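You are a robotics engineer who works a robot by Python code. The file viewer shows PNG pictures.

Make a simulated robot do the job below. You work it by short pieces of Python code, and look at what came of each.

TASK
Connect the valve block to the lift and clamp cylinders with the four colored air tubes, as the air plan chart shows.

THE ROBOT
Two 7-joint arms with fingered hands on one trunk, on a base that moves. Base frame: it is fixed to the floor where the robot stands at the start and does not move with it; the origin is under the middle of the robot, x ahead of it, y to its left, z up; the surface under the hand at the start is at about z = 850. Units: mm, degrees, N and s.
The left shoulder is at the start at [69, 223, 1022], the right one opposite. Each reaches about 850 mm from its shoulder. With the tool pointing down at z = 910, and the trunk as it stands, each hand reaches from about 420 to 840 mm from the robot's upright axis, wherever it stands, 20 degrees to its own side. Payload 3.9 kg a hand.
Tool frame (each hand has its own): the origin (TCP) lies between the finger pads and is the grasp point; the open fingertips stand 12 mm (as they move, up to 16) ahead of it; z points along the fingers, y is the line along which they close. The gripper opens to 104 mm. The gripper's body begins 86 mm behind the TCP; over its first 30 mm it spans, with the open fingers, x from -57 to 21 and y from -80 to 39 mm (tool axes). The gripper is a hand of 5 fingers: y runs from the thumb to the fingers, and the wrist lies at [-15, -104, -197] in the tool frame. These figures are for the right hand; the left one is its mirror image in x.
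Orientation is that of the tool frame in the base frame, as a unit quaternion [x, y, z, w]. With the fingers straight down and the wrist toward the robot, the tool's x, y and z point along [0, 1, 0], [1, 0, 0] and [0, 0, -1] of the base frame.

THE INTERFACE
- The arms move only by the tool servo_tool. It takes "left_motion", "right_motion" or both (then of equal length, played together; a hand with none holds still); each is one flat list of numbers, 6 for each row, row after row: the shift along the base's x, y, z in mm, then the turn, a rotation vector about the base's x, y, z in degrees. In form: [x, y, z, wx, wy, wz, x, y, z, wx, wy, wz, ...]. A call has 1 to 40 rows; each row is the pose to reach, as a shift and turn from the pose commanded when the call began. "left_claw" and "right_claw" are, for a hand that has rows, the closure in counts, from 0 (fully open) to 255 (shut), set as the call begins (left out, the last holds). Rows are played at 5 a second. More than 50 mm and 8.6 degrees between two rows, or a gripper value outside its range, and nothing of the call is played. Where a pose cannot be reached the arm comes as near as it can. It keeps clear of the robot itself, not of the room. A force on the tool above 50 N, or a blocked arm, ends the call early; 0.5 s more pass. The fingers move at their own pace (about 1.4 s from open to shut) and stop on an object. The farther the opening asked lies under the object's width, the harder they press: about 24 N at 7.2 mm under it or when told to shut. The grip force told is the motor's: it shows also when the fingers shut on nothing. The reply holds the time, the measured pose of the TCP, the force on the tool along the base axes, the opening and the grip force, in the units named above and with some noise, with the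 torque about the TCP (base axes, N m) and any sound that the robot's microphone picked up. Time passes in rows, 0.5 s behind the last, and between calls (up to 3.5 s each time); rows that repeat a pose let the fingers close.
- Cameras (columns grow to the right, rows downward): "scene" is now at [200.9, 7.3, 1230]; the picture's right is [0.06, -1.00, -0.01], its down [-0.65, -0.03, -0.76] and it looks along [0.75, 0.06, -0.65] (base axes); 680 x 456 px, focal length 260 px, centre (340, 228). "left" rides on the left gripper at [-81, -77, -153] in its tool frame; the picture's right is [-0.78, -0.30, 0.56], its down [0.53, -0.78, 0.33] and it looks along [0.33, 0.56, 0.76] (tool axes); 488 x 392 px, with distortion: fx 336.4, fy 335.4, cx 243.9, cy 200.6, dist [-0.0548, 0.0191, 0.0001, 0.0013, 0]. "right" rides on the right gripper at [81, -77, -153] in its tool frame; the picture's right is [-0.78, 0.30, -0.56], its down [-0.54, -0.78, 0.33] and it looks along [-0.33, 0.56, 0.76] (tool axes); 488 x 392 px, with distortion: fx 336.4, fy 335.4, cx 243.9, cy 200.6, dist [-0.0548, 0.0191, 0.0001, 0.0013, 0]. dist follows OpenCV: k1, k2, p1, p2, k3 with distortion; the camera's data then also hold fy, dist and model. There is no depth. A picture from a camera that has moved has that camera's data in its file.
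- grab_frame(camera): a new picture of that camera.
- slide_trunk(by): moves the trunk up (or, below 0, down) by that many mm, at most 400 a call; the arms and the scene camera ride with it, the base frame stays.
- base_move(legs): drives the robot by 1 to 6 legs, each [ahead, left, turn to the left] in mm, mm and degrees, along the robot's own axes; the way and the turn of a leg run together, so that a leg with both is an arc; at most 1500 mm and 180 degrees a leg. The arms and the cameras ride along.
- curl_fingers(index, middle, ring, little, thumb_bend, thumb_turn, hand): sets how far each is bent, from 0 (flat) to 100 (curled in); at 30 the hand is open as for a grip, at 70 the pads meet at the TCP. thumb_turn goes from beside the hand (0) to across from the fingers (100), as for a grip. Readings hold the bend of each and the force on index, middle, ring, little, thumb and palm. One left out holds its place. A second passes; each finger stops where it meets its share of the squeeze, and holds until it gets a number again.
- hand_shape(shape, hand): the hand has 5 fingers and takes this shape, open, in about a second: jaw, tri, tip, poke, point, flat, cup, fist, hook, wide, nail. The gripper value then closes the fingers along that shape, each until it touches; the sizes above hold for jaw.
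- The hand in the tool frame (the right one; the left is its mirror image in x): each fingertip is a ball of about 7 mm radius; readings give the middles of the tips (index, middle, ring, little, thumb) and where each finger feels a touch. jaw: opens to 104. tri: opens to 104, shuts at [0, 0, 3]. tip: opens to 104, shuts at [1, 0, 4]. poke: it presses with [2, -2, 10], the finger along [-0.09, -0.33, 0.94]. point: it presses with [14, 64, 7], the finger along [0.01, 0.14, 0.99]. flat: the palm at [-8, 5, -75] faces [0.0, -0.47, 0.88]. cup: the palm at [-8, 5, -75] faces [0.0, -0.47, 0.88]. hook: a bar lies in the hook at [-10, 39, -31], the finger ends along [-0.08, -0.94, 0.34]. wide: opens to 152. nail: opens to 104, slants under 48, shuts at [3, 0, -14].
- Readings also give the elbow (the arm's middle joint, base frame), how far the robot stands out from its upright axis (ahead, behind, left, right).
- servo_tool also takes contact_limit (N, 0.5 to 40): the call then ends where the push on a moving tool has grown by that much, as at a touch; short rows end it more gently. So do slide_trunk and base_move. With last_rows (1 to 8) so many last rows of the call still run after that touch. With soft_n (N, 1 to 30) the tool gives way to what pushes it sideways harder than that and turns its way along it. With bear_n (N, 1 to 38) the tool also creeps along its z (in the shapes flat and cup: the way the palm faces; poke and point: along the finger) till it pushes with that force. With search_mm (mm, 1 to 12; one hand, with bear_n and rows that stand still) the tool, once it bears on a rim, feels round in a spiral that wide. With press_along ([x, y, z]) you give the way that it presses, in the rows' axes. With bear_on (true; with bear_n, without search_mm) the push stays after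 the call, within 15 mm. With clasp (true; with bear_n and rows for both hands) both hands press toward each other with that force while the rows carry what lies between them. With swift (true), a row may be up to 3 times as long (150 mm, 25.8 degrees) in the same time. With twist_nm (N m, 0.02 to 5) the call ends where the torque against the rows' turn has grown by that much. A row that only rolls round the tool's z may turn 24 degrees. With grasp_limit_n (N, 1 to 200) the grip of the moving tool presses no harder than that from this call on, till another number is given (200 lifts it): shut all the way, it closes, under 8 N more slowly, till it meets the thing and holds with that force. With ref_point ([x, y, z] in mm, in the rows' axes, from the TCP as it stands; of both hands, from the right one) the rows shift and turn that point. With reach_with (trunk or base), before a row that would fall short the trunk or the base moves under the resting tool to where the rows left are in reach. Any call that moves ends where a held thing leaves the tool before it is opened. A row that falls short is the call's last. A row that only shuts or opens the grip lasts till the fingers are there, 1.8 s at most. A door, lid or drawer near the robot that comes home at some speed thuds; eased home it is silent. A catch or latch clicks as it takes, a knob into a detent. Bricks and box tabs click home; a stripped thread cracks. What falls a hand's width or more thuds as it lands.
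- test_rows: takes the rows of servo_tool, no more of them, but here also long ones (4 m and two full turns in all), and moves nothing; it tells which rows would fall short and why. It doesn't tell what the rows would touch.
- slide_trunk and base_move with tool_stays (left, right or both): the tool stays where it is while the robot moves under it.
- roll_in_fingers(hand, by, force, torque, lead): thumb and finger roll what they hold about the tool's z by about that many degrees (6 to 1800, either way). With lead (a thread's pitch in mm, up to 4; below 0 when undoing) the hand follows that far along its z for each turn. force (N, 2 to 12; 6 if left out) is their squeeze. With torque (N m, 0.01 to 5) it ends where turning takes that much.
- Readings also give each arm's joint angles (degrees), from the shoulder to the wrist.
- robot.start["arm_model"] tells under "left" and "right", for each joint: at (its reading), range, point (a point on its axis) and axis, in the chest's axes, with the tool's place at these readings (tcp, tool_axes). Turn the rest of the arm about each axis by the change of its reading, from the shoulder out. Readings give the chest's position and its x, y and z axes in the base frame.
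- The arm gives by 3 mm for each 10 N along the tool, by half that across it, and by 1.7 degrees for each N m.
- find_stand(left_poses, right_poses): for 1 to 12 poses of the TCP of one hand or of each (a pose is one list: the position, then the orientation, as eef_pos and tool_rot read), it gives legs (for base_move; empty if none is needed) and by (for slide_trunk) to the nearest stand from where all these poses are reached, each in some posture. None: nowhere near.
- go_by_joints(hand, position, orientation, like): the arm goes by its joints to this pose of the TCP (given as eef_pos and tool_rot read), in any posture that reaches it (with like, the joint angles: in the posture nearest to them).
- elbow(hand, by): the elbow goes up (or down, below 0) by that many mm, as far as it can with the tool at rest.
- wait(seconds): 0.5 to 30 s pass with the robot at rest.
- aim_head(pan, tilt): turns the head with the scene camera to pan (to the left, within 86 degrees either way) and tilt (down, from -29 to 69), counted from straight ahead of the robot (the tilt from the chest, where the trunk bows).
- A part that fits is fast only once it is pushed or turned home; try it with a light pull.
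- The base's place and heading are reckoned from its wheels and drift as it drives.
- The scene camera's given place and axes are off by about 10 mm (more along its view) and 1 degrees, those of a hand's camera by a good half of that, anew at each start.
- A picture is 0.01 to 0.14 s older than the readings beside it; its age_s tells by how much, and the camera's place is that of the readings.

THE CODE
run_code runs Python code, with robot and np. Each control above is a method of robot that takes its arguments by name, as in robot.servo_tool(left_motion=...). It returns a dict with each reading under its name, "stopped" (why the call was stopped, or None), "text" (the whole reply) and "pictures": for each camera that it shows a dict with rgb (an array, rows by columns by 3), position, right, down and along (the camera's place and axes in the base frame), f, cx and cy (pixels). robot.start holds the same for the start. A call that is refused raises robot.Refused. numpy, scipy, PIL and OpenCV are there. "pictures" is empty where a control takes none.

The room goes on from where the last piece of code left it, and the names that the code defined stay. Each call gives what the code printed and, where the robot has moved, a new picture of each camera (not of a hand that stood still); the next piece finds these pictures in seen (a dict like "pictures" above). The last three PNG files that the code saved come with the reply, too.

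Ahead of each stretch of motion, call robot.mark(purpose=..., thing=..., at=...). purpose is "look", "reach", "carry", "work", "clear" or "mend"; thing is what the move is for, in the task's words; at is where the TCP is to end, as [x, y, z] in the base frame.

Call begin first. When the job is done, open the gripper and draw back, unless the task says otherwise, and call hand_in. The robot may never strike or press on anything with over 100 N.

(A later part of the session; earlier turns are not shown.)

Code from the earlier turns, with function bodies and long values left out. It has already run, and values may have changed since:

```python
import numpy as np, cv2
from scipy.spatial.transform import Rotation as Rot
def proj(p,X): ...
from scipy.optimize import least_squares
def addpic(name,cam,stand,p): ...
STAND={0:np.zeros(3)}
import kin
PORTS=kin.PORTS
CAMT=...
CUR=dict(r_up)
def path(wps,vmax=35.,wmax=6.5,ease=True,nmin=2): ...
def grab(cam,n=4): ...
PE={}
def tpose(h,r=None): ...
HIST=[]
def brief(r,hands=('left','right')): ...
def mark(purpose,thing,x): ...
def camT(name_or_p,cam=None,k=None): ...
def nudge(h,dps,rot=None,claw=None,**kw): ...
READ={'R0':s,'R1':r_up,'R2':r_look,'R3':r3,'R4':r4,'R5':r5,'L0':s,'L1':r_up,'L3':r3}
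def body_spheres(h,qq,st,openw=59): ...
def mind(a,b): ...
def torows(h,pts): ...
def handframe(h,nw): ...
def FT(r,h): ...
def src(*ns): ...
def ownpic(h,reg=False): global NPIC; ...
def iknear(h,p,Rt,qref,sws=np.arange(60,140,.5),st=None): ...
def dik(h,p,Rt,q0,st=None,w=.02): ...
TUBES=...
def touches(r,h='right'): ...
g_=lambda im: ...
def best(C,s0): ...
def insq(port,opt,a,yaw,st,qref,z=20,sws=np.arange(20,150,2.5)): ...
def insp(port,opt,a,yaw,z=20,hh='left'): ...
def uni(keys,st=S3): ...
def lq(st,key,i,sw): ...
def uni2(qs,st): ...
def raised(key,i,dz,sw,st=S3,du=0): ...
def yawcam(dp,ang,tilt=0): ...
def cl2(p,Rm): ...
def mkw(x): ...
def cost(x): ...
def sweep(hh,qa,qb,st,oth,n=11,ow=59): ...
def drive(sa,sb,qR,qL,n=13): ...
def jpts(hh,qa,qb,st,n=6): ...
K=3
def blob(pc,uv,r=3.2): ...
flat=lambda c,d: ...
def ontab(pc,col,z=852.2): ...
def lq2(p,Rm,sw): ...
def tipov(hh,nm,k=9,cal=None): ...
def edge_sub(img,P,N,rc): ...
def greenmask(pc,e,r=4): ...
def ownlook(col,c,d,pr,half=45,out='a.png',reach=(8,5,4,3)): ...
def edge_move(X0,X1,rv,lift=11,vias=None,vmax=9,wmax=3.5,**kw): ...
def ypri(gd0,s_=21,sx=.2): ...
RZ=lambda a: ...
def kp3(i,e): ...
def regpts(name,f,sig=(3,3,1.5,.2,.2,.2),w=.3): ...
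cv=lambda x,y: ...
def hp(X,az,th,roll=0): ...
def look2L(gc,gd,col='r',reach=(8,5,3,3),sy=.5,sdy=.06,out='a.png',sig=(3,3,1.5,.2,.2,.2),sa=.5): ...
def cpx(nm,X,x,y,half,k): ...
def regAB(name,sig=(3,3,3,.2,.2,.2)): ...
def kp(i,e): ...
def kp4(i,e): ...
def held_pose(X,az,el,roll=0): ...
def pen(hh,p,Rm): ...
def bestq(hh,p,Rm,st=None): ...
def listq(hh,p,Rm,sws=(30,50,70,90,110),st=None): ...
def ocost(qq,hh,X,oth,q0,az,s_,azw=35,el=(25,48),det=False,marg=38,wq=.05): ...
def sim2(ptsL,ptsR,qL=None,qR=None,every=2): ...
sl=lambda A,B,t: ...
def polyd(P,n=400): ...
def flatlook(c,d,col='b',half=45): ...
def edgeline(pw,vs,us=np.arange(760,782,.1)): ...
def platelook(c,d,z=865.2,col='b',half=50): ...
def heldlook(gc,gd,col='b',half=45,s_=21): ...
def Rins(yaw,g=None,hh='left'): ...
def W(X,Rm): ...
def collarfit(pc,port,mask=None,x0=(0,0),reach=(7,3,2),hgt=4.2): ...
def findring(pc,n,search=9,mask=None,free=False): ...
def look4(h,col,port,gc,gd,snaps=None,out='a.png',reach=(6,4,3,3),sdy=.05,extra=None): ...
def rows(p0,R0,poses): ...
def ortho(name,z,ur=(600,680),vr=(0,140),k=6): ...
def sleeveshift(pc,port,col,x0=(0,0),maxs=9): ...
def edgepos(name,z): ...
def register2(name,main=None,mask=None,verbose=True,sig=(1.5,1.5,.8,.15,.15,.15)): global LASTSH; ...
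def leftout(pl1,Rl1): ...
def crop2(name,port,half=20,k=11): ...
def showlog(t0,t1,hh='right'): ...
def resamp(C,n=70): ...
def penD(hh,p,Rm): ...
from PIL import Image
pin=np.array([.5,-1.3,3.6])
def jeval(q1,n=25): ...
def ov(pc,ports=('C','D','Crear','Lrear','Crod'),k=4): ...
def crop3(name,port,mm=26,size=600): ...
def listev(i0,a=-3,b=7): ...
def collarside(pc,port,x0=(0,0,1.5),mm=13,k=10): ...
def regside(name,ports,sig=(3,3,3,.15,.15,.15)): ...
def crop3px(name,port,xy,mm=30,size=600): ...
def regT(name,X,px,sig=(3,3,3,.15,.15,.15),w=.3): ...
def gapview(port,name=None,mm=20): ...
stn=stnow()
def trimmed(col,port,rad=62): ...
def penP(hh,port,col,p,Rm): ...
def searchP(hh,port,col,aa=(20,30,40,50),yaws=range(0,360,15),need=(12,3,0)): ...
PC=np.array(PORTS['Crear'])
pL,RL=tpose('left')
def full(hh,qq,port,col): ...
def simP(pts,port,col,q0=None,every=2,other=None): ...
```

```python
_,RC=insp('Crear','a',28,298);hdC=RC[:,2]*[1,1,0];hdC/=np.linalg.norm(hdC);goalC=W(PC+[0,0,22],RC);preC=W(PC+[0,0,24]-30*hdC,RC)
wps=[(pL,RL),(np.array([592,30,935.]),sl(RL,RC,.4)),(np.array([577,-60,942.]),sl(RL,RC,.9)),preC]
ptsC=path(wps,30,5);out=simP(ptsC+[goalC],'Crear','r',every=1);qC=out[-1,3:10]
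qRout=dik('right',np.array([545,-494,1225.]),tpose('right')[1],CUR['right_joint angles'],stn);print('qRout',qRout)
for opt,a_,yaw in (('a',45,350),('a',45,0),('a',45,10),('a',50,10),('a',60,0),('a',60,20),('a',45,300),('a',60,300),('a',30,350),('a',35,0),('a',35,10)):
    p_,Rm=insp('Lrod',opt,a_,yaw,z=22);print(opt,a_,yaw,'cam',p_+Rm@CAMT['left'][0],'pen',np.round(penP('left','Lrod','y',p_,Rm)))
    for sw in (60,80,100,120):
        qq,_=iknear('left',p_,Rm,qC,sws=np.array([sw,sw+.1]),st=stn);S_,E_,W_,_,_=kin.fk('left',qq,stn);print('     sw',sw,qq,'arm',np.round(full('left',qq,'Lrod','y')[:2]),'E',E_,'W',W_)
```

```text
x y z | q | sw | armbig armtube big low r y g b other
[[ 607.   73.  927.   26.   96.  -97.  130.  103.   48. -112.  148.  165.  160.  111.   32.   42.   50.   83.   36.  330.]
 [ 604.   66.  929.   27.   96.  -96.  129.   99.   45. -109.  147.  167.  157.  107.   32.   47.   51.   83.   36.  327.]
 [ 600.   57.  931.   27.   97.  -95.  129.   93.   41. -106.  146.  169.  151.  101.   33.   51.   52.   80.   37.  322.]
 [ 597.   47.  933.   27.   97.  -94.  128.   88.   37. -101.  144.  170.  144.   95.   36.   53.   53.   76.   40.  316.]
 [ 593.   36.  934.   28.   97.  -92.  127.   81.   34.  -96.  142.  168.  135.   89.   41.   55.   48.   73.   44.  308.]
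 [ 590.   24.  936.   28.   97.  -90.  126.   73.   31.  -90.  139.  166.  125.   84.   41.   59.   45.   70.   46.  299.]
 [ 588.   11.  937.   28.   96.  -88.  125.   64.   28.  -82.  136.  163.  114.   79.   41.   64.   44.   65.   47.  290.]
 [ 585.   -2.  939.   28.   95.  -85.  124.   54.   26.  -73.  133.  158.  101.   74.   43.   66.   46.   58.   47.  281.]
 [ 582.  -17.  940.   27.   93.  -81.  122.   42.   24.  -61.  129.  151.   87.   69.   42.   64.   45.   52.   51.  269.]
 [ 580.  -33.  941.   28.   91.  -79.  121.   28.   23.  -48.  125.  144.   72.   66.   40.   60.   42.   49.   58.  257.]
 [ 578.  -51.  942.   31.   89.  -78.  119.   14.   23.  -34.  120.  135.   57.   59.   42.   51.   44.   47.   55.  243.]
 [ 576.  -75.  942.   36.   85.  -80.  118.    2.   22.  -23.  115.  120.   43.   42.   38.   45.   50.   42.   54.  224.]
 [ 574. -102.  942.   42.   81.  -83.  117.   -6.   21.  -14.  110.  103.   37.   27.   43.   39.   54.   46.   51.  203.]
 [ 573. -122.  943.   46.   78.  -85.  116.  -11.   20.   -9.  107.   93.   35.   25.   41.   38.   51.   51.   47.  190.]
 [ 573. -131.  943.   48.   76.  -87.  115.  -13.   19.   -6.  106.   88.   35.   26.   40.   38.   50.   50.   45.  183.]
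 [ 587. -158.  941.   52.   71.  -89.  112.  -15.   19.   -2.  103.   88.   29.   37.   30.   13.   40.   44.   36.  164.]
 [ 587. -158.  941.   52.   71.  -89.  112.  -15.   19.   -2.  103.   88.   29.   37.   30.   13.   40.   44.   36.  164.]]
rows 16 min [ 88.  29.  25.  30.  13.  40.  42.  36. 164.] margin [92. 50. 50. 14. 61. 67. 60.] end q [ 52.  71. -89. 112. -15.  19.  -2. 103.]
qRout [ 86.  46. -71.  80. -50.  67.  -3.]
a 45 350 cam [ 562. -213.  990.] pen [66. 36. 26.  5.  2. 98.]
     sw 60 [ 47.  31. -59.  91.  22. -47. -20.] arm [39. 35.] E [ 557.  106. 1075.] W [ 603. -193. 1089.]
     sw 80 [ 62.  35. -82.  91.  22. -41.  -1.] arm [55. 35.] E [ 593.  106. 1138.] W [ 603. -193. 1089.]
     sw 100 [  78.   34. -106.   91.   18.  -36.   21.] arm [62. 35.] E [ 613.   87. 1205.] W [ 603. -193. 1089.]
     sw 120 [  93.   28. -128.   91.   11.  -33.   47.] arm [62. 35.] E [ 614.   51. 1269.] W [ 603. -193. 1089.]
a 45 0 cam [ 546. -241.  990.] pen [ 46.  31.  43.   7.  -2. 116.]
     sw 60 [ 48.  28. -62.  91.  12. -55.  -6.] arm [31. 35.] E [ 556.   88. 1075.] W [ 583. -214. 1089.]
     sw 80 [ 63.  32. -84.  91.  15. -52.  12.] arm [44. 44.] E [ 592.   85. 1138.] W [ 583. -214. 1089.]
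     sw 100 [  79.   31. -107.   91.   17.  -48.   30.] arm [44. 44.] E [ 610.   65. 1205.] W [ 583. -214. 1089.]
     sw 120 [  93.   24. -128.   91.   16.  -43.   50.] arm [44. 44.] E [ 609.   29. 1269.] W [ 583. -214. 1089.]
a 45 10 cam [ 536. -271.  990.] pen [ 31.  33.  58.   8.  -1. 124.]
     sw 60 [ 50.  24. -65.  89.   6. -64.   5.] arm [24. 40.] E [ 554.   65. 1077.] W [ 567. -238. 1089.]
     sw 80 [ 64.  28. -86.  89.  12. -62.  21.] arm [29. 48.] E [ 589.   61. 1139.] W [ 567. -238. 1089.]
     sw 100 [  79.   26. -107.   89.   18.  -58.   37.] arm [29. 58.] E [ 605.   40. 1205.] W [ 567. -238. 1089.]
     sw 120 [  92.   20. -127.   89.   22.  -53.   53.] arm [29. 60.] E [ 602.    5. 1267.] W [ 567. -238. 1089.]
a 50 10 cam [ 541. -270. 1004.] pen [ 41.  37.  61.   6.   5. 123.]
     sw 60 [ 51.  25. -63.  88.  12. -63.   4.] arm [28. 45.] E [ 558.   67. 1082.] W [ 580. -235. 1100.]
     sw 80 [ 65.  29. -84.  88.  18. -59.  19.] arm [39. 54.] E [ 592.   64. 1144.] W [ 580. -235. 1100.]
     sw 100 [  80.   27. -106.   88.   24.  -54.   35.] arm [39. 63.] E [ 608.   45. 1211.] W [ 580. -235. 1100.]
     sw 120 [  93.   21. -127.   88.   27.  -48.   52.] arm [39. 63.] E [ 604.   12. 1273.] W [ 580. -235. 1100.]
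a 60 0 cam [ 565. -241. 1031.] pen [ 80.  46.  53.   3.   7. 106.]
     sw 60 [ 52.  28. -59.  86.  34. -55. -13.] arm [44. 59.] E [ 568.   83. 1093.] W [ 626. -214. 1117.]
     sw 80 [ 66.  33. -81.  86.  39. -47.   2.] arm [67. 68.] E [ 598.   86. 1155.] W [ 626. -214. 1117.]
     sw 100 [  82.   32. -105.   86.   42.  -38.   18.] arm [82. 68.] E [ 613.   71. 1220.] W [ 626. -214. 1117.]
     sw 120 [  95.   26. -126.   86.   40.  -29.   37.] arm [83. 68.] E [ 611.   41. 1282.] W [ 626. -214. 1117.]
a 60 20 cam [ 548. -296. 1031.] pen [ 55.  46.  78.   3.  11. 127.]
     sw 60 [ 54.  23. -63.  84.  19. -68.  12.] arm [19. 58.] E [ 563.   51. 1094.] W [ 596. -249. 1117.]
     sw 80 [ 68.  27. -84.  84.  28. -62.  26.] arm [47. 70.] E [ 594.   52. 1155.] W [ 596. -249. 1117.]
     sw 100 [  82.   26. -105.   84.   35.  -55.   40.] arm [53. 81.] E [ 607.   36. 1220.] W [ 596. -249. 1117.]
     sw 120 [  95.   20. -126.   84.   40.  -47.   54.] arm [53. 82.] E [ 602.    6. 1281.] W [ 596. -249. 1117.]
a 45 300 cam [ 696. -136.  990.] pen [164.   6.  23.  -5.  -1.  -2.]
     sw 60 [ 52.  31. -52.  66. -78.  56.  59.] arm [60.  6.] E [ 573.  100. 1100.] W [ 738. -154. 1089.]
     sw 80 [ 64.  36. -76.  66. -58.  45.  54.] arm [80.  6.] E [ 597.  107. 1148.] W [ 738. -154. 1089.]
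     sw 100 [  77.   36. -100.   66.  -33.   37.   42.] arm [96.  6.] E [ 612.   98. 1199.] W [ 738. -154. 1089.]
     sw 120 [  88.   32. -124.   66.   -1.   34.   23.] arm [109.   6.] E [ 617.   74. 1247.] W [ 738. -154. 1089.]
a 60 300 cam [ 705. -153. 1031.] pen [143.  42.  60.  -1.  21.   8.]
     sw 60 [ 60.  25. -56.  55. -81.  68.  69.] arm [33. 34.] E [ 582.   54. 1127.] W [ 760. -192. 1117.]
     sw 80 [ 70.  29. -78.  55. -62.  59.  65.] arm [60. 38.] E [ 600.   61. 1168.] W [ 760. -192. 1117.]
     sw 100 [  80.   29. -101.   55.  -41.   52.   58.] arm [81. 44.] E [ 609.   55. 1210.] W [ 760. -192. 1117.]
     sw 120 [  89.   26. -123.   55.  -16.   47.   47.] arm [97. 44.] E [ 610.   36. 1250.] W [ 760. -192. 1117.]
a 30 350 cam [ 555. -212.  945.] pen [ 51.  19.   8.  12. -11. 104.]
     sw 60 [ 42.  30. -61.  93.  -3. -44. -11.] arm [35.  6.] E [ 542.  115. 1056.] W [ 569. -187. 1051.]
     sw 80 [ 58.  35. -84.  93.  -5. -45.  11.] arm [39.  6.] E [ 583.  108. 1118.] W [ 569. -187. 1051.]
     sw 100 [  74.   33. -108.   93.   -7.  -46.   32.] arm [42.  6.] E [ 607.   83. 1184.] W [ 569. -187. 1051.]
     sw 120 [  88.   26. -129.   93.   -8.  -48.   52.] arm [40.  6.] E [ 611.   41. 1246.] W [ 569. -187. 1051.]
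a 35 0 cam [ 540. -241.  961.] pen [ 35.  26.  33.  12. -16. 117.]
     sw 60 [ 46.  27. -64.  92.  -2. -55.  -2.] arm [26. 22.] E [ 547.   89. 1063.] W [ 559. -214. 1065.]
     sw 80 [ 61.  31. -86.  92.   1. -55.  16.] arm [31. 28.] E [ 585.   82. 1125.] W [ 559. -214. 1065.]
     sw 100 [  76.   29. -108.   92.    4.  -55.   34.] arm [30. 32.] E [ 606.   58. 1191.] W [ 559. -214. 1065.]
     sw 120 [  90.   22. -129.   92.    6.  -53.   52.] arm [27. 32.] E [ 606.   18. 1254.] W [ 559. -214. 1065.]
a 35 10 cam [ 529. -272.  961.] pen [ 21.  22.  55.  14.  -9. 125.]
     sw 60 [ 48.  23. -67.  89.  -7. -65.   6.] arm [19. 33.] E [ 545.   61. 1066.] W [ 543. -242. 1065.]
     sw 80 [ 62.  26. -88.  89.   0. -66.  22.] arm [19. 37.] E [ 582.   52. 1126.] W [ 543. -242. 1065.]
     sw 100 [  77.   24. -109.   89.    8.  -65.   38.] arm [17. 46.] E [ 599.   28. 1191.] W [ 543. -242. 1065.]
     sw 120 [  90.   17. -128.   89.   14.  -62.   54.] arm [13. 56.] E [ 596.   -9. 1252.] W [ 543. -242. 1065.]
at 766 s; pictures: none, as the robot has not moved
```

```python
np.set_printoptions(precision=1)
mark('reach','red tube plug at the clamp cylinder\'s rear port',goalC[0])
r=robot.servo_tool(left_motion=torows('left',ptsC+[ptsC[-1]]),left_claw=182);brief(r,['left']);print(preC[0],np.degrees(Rot.from_matrix(tpose('left')[1]@RC.T).as_rotvec()))
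addpic('wS3','left',K,grab('left',12));READ['wS3']=CUR;PE['wS3']=PE['wS'].copy()
Image.fromarray(ov(camT('wS3'),ports=('Crear','Crod','Lrear','Lrod','D'))).save('b.png')
ims=[crop3('wS3',p_,30) for p_ in ('Crear','Crod','Lrod','Lrear')]
Image.fromarray(np.vstack([np.hstack(ims[:2]),np.hstack(ims[2:])])).save('a.png')
```

```text
t 769.6 stopped: None | trunk [-382.0, 9.0] chest [ 130.4  -48.9 1267.6]
left T [ 571.6 -131.3  940.9] F(t) [ 0.1  0.4 -0.3] Tq [-0.02, -0.02, -0.05] w 27.6 gf 0.0 ff [0.1, 0.1, 0.0, 0.0, 0.0, 0.1] 
    q [41.5, 76.3, -80.4, 116.1, -15.9, 19.1, -3.8] sw 105 clear 87
  >> left joints allow a turn about the tool's z of : [140.0, -220.0]
[ 572.8 -131.3  942.5] [0.  0.  0.3]
at 770 s; pictures: scene, left, b.png, a.png
```

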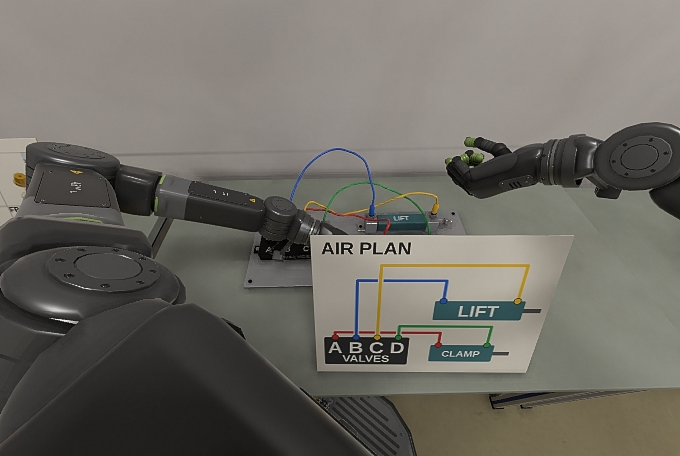

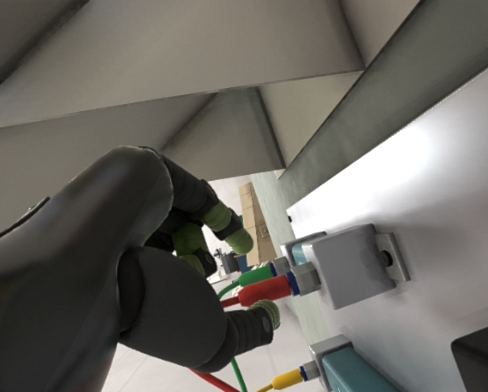

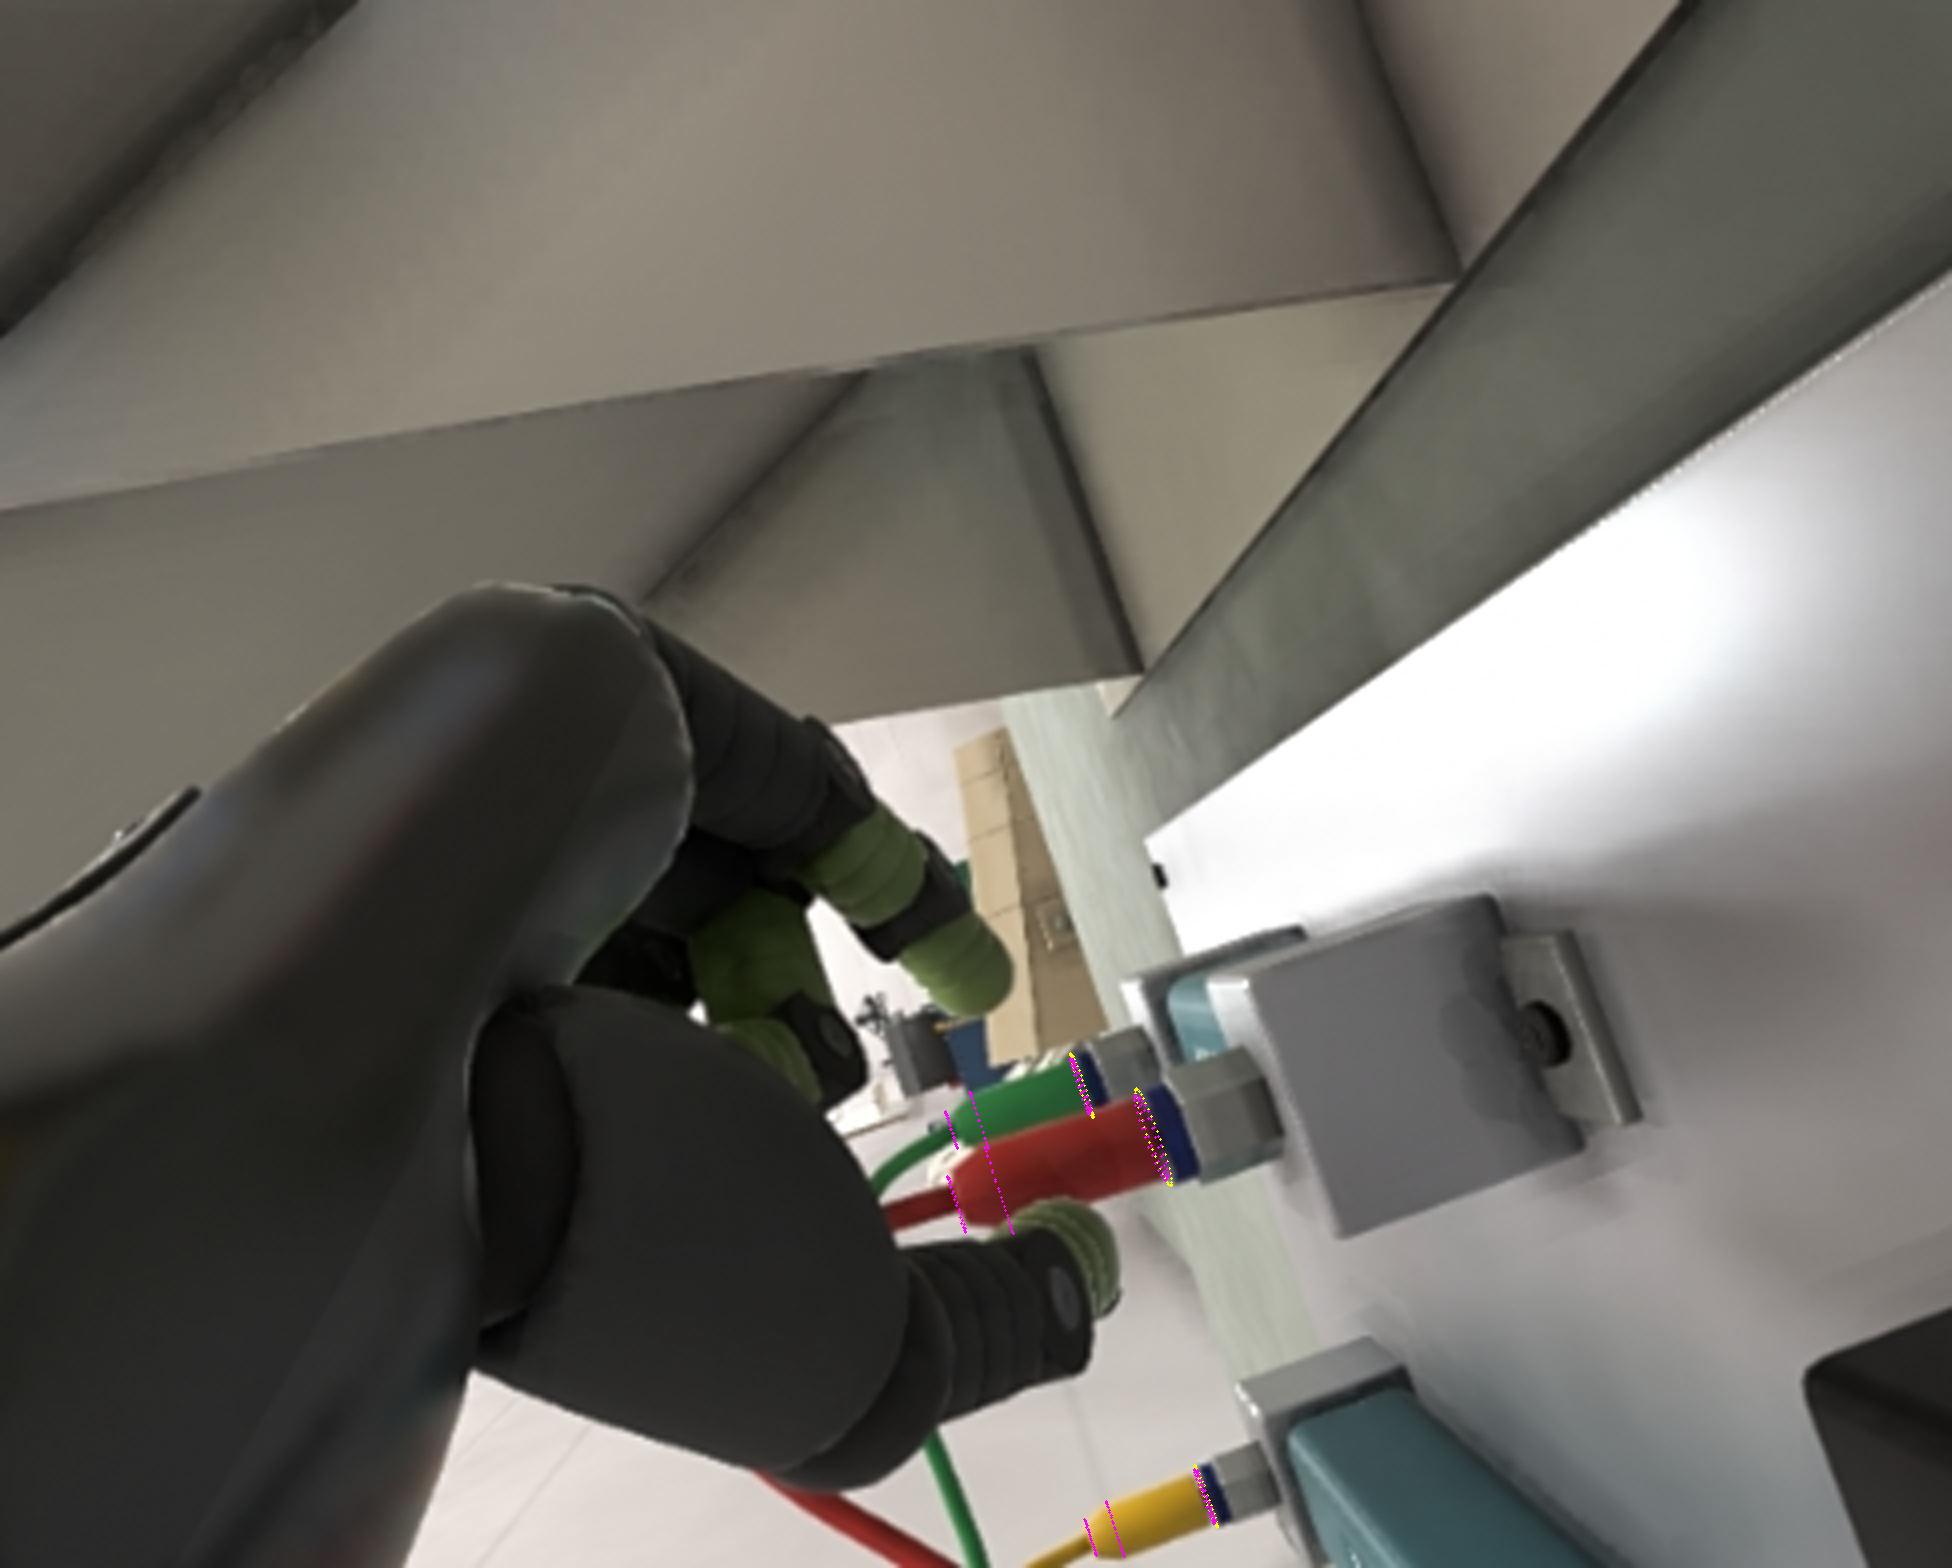

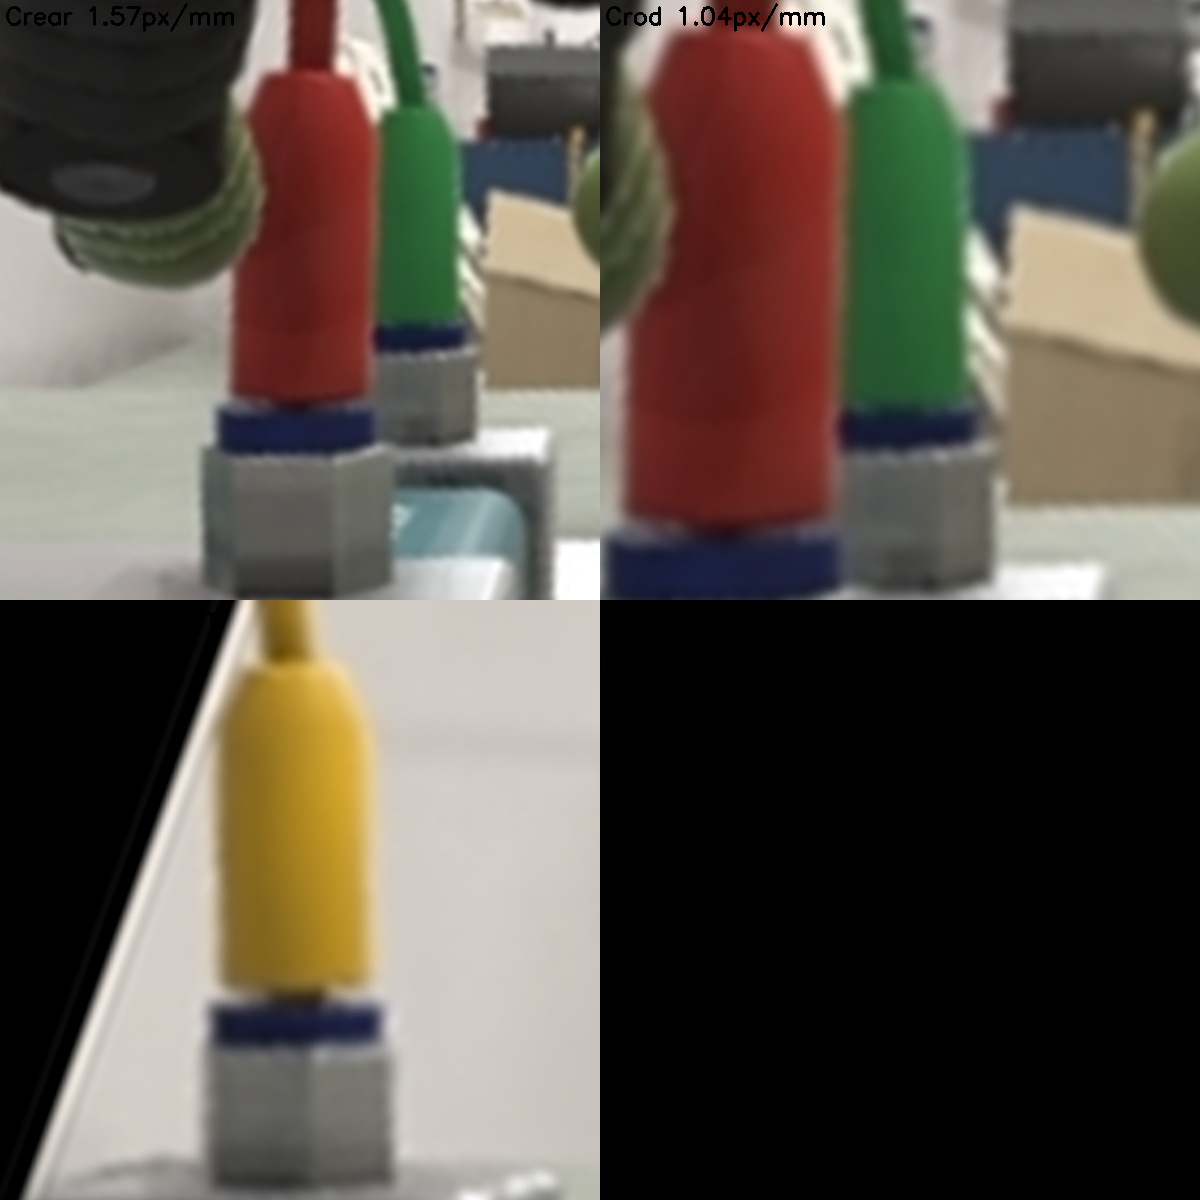

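```python
obs={'Crear':(296,429),'Crod':(296,429),'Lrod':(297,423)}
px=np.array([crop3px('wS3',n,xy) for n,xy in obs.items()]);X=np.array([np.array(PORTS[n])+[0,0,-2.1] for n in obs])
def regT2(name,X,px,e0,sig=(1.2,1.2,1.,.15,.15,.15),w=.3):
    def res(e):
        PE[name]=e;return np.r_[((proj(camT(name),X)-px)/w).ravel(),(e-e0)/np.array(sig)]
    e=least_squares(res,e0+1e-3,loss='soft_l1').x;rr=res(e);print(name,e.round(2).tolist(),(rr[:-6].reshape(-1,2)*w).round(1).tolist())
regT2('wS3',X,px,PE['wS'].copy())
p_,Rm=handframe('left','wS3');print('tcp-read',p_-tpose('left')[0]);mv=goalC[0]-p_+.5*hdC;print('move',mv)
if np.linalg.norm(mv-30*hdC)<6:
    r=nudge('left',[mv*t for t in (.15,.45,.75,.93,1,1)],claw=192,contact_limit=4)
    nw=ownpic('left');PE[nw]=PE['wS3'].copy();p_,Rm=handframe('left',nw);print('pinch - port',p_+Rm@pin-PC)
    Image.fromarray(ov(camT(nw),ports=('Crear','Crod'))[700:,600:1600]).save('a.png')
```

```text
wS3 [0.61, -0.43, -0.03, -0.11, 0.14, -0.08] [[-0.1, 0.0], [-0.1, 0.0], [0.2, -0.0]]
tcp-read [ 1.3 -0.4 -0.8]
move [ 14.2 -26.6   0.5]
t 771.4 stopped: None | trunk [-382.0, 9.0] chest [ 130.6  -48.9 1266.5]
left T [ 587.1 -156.6  941.7] F(t) [-0.3  0.3 -0.8] Tq [-0.03, 0.02, -0.02] w 24.7 gf 0.1 ff [0.0, 0.0, 0.0, 0.1, 0.0, 0.1] 
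    q [50.2, 72.2, -86.8, 112.9, -17.2, 18.3, 0.4] sw 103 clear 86
  >> left joints allow a turn about the tool's z of : [40.0, -230.0]
pinch - port [ 1.6  0.3 23.3]
at 771 s; pictures: scene, left, a.png
```

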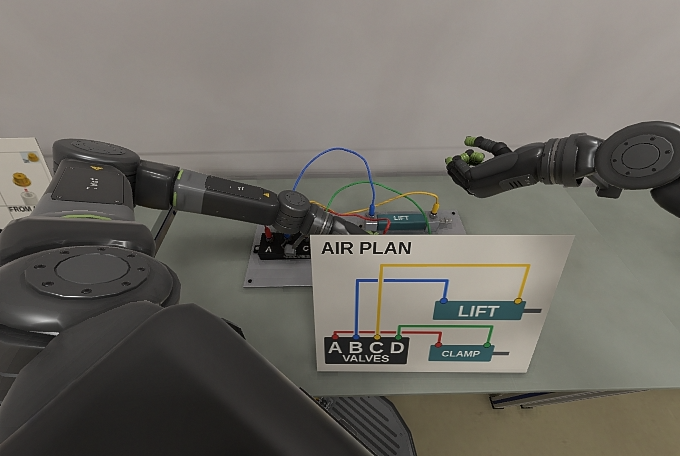

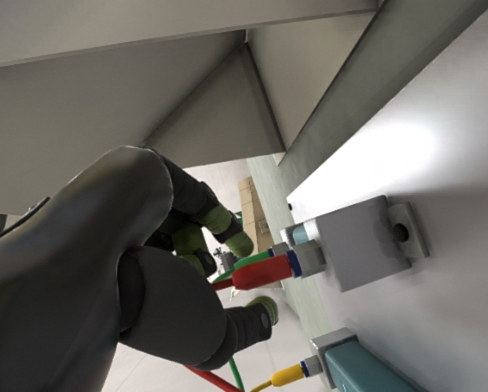

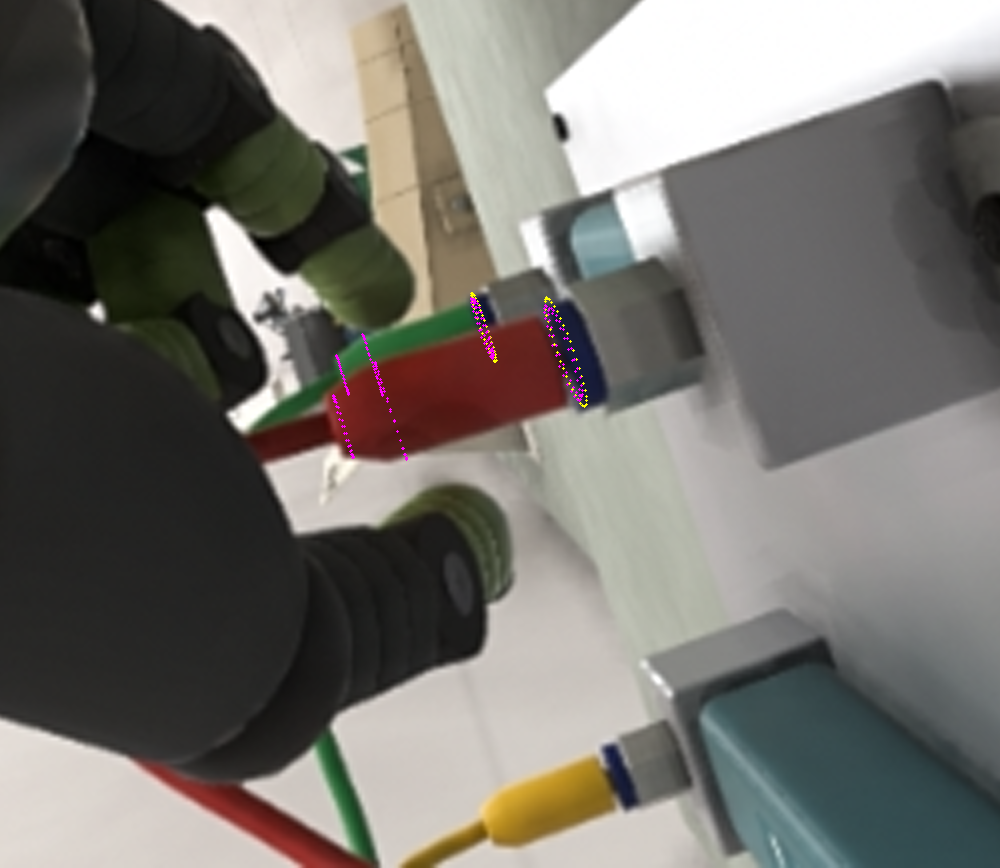

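```python
def gapv(port,ref,mm=22):
    n=ownpic('left');PE[n]=PE[ref].copy();return crop3(n,port,mm,500)
c0=gapv('Crear','wS3')
r=nudge('left',[[-1.1,-.8,-.5]]*5,claw=255,grasp_limit_n=7)
print(r['left_fingertips'],touches(r,'left'),FT(r,'left'))
t_=r['left_touch'];ok=t_[0] is not None and t_[4] is not None and 2<(t_[0][2]+t_[4][2])/2<4.8
if ok:
    mark('work','red tube plug at the clamp cylinder\'s rear port (press flush)',tpose('left')[0]-[0,0,2])
    r=nudge('left',[list(-.1*z*hdC+[0,0,z]) for z in (-1,-3,-6,-9,-12,-14,-15.5,-16,-16,-16,-16)],grasp_limit_n=200,contact_limit=22)
    print(r['left_fingertips'],touches(r,'left'),FT(r,'left'),r.get('heard'))
c1=gapv('Crear','wS3');Image.fromarray(np.hstack([c0,c1])).save('a.png')
```

```text
t 772.8 stopped: None | trunk [-382.0, 9.0] chest [ 130.5  -48.9 1266.5]
left T [ 584.7 -157.2  941.2] F(t) [ 0.7 -0.2  1.7] Tq [-0.02, -0.02, 0.04] w 8.0 gf 7.3 ff [6.2, 0.0, 0.0, 0.0, 6.2, 0.0] 
    q [50.0, 72.1, -86.7, 113.1, -17.2, 18.1, 0.2] sw 103 clear 84
  >> left_mean force : [0.04, 0.04, 0.36]
  >> left_touch : [[-1.0, 6.3, 5.7], None, None, None, [-0.1, -7.8, 3.8]]
  >> right_mean force : [0.0, 0.13, 0.0]
  >> left joints allow a turn about the tool's z of : [40.0, -230.0]
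[[-1.2, 10.6, 4.0], [7.9, -4.1, -51.8], [24.6, -7.1, -59.5], [35.0, -7.7, -66.2], [-0.5, -12.7, 3.1]] [[[-1.0, 6.3, 5.7], None, None, None, [-0.1, -7.8, 3.8]]] [0.1 0.  0.4]
t 775.1 stopped: None | trunk [-382.0, 9.0] chest [ 128.7  -48.6 1267.1]
left T [ 585.  -157.1  934.9] F(t) [-2.2  7.  18.2] Tq [-0.13, 0.09, 0.04] w 4.9 gf 24.5 ff [23.2, 0.0, 0.0, 0.0, 25.9, 0.1] 
    q [47.5, 70.9, -84.9, 111.3, -15.9, 19.1, -2.5] sw 102 clear 87
  >> left_mean force : [-4.88, 4.56, 18.36]
  >> left_touch : [[0.1, 5.2, 5.7], None, None, None, [6.0, -6.9, 2.5]]
  >> right_mean force : [-0.01, -0.08, 0.23]
  >> left joints allow a turn about the tool's z of : [40.0, -230.0]
[[-1.0, 9.1, 4.2], [7.9, -2.2, -58.5], [25.3, -5.1, -66.4], [37.5, -5.4, -69.6], [6.7, -12.1, 1.6]] [[[0.1, 5.2, 5.7], None, None, None, [6.0, -6.9, 2.5]]] [-2.6  6.1 18.4] None
at 775 s; pictures: scene, left, a.png
```

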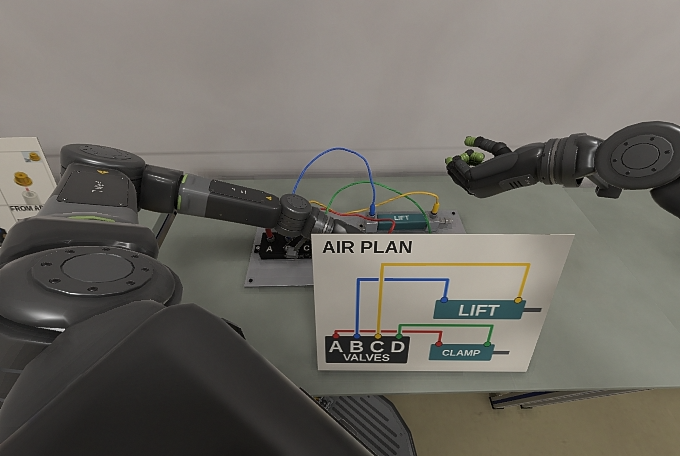

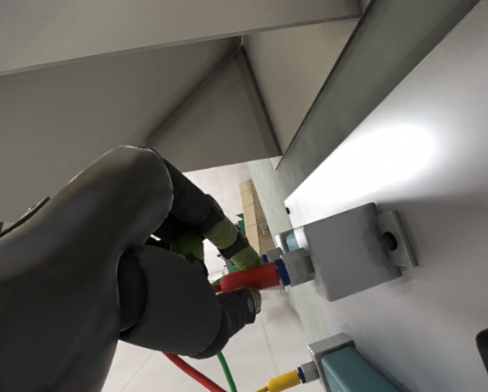

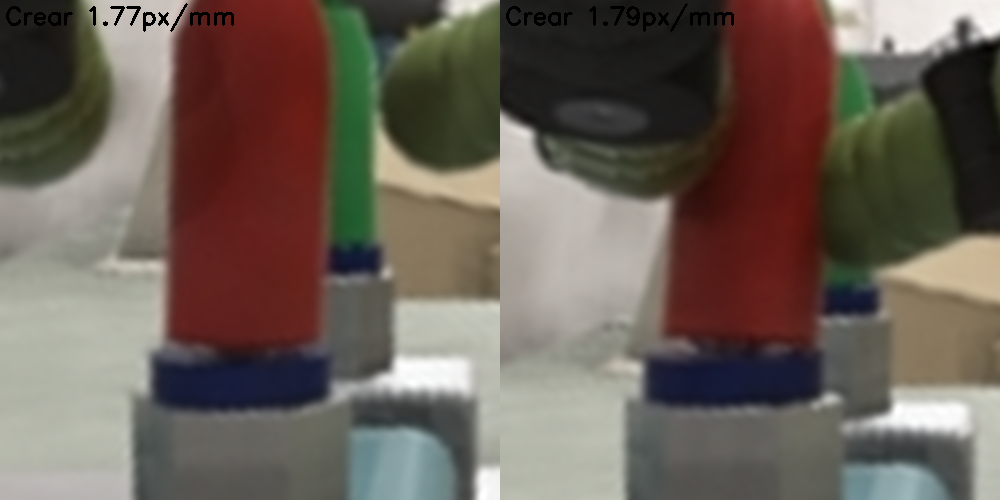

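```python
r=nudge('left',[[-.3,.5,-.7],[-.6,1,-1.5],[-.7,1.2,-2]]+[[-.7,1.2,-2]]*5,contact_limit=8)
print(r['left_fingertips'],touches(r,'left'),FT(r,'left'),r.get('heard'))
c2=gapv('Crear','wS3');Image.fromarray(np.hstack([c0,c1,c2])).save('a.png')
```

```text
t 776.9 stopped: None | trunk [-382.0, 9.0] chest [ 129.   -48.9 1267.1]
left T [ 582.4 -156.2  933.5] F(t) [-1.8  5.4 18.1] Tq [-0.19, 0.05, 0.09] w 5.0 gf 24.5 ff [22.3, 0.0, 0.0, 0.0, 25.4, 0.1] 
    q [47.0, 71.0, -84.5, 111.3, -15.7, 19.1, -2.9] sw 102 clear 87
  >> left_mean force : [-3.66, 3.77, 18.89]
  >> left_touch : [[0.2, 5.7, 4.2], None, None, None, [7.2, -7.0, 3.0]]
  >> right_mean force : [0.03, 0.09, -0.02]
  >> left joints allow a turn about the tool's z of : [40.0, -230.0]
[[-1.0, 9.1, 4.2], [7.9, -2.2, -58.5], [25.3, -5.1, -66.4], [37.5, -5.4, -69.6], [6.5, -11.1, 2.5]] [[[0.2, 5.7, 4.2], None, None, None, [7.2, -7.0, 3.0]]] [-1.8  4.9 18.9] None
at 777 s; pictures: scene, a.png
```

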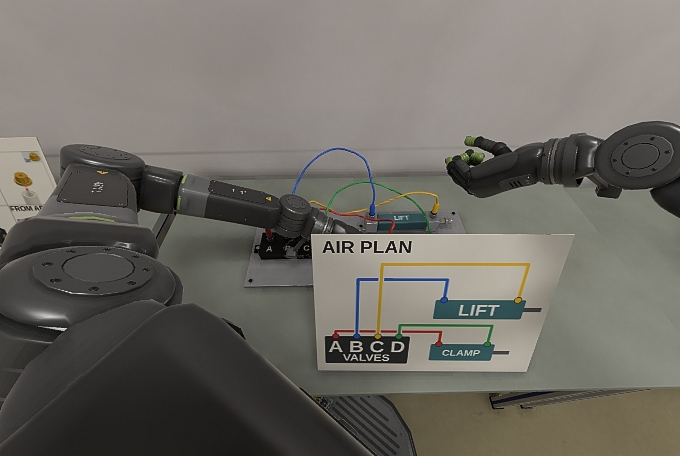

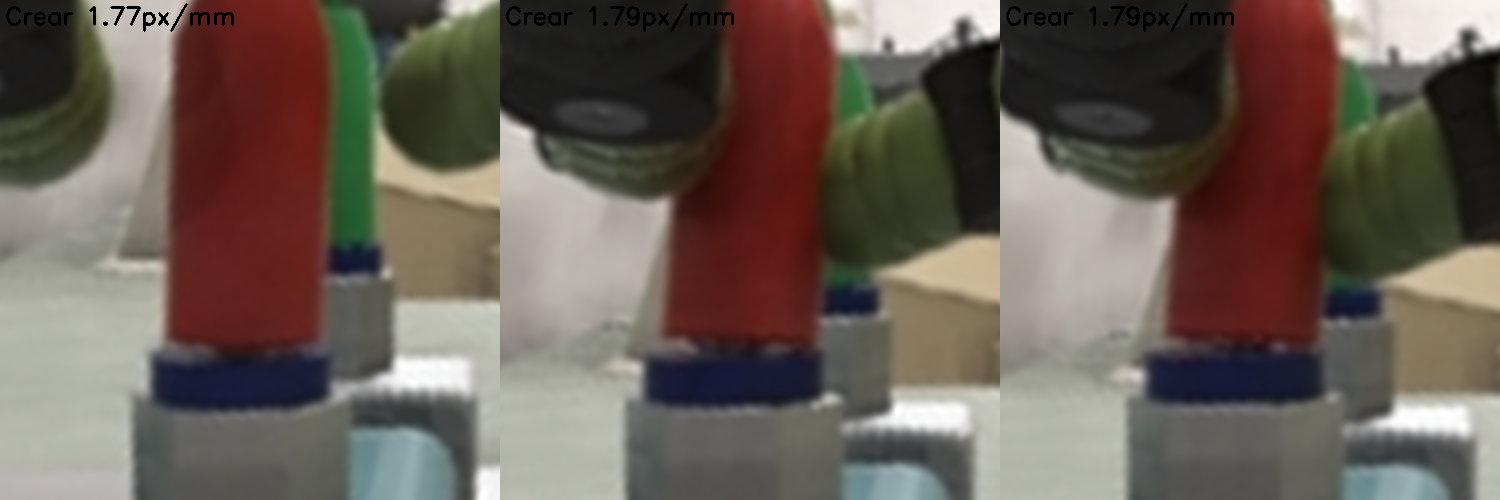

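```python
r=nudge('left',[[-.2,.4,-1.2],[-.4,.8,-2.5],[-.5,1,-3.5]]+[[-.5,1,-3.5]]*4,contact_limit=8)
print(r['left_fingertips'],touches(r,'left'),FT(r,'left'),r.get('heard'))
c3=gapv('Crear','wS3')
if not r.get('heard'):
    r=nudge('left',[[0,0,z] for z in (3,7,10)]);print(FT(r,'left'),r.get('heard'))
    mark('clear','red tube plug at the clamp cylinder\'s rear port',preC[0])
    r=nudge('left',[list(-d_*hdC+[0,0,z]) for d_,z in ((0,2),(0,4),(4,7),(12,9),(17,10),(17,10))],claw=180);print(FT(r,'left'),r.get('heard'))
c4=gapv('Crear','wS3');Image.fromarray(np.hstack([c0,c3,c4])).save('a.png')
```

```text
t 778.5 stopped: None | trunk [-382.0, 9.0] chest [ 129.1  -48.8 1267.1]
left T [ 582.7 -155.9  929.7] F(t) [-0.6  6.2 20.8] Tq [-0.19, 0.04, 0.09] w 4.4 gf 24.0 ff [21.2, 0.1, 0.1, 0.0, 26.1, 0.1] 
    q [45.7, 71.0, -83.7, 111.2, -15.0, 19.1, -4.2] sw 102 clear 84
  >> left_mean force : [-2.13, 4.38, 21.03]
  >> left_touch : [[0.4, 4.5, 5.0], None, None, None, [9.8, -7.1, 2.8]]
  >> right_mean force : [0.04, 0.26, -0.12]
  >> left joints allow a turn about the tool's z of : [40.0, -230.0]
[[-1.4, 8.5, 4.2], [7.9, -2.2, -58.5], [25.3, -5.1, -66.4], [37.5, -5.4, -69.6], [9.7, -11.4, 0.7]] [[[0.4, 4.5, 5.0], None, None, None, [9.8, -7.1, 2.8]]] [-0.2  4.9 21. ] None
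t 779.4 stopped: None | trunk [-382.0, 9.0] chest [ 129.1  -47.6 1266.5]
left T [ 583.2 -156.2  932.6] F(t) [-2.4  4.9  3.3] Tq [-0.08, 0.09, 0.05] w 4.4 gf 23.5 ff [24.2, 0.0, 0.0, 0.0, 23.8, 0.0] 
    q [47.5, 71.3, -85.3, 111.8, -16.3, 18.8, -1.9] sw 103 clear 87
  >> left_touch : [[0.6, 4.9, 4.4], None, None, None, [7.9, -6.7, 2.9]]
  >> left joints allow a turn about the tool's z of : [40.0, -230.0]
[-2.4  4.9  3.3] None
t 781.0 stopped: None | trunk [-382.0, 9.0] chest [ 131.4  -49.  1266.6]
left T [ 577.4 -142.   940.1] F(t) [-0.3  1.1  0. ] Tq [-0.04, 0.01, 0.02] w 31.1 gf 0.1 ff [0.1, 0.0, 0.0, 0.0, 0.0, 0.1] 
    q [46.7, 74.6, -84.7, 114.8, -15.9, 18.8, -2.6] sw 104 clear 87
  >> left joints allow a turn about the tool's z of : [140.0, -230.0]
[-0.3  1.1  0. ] None
at 781 s; pictures: scene, left, a.png
```

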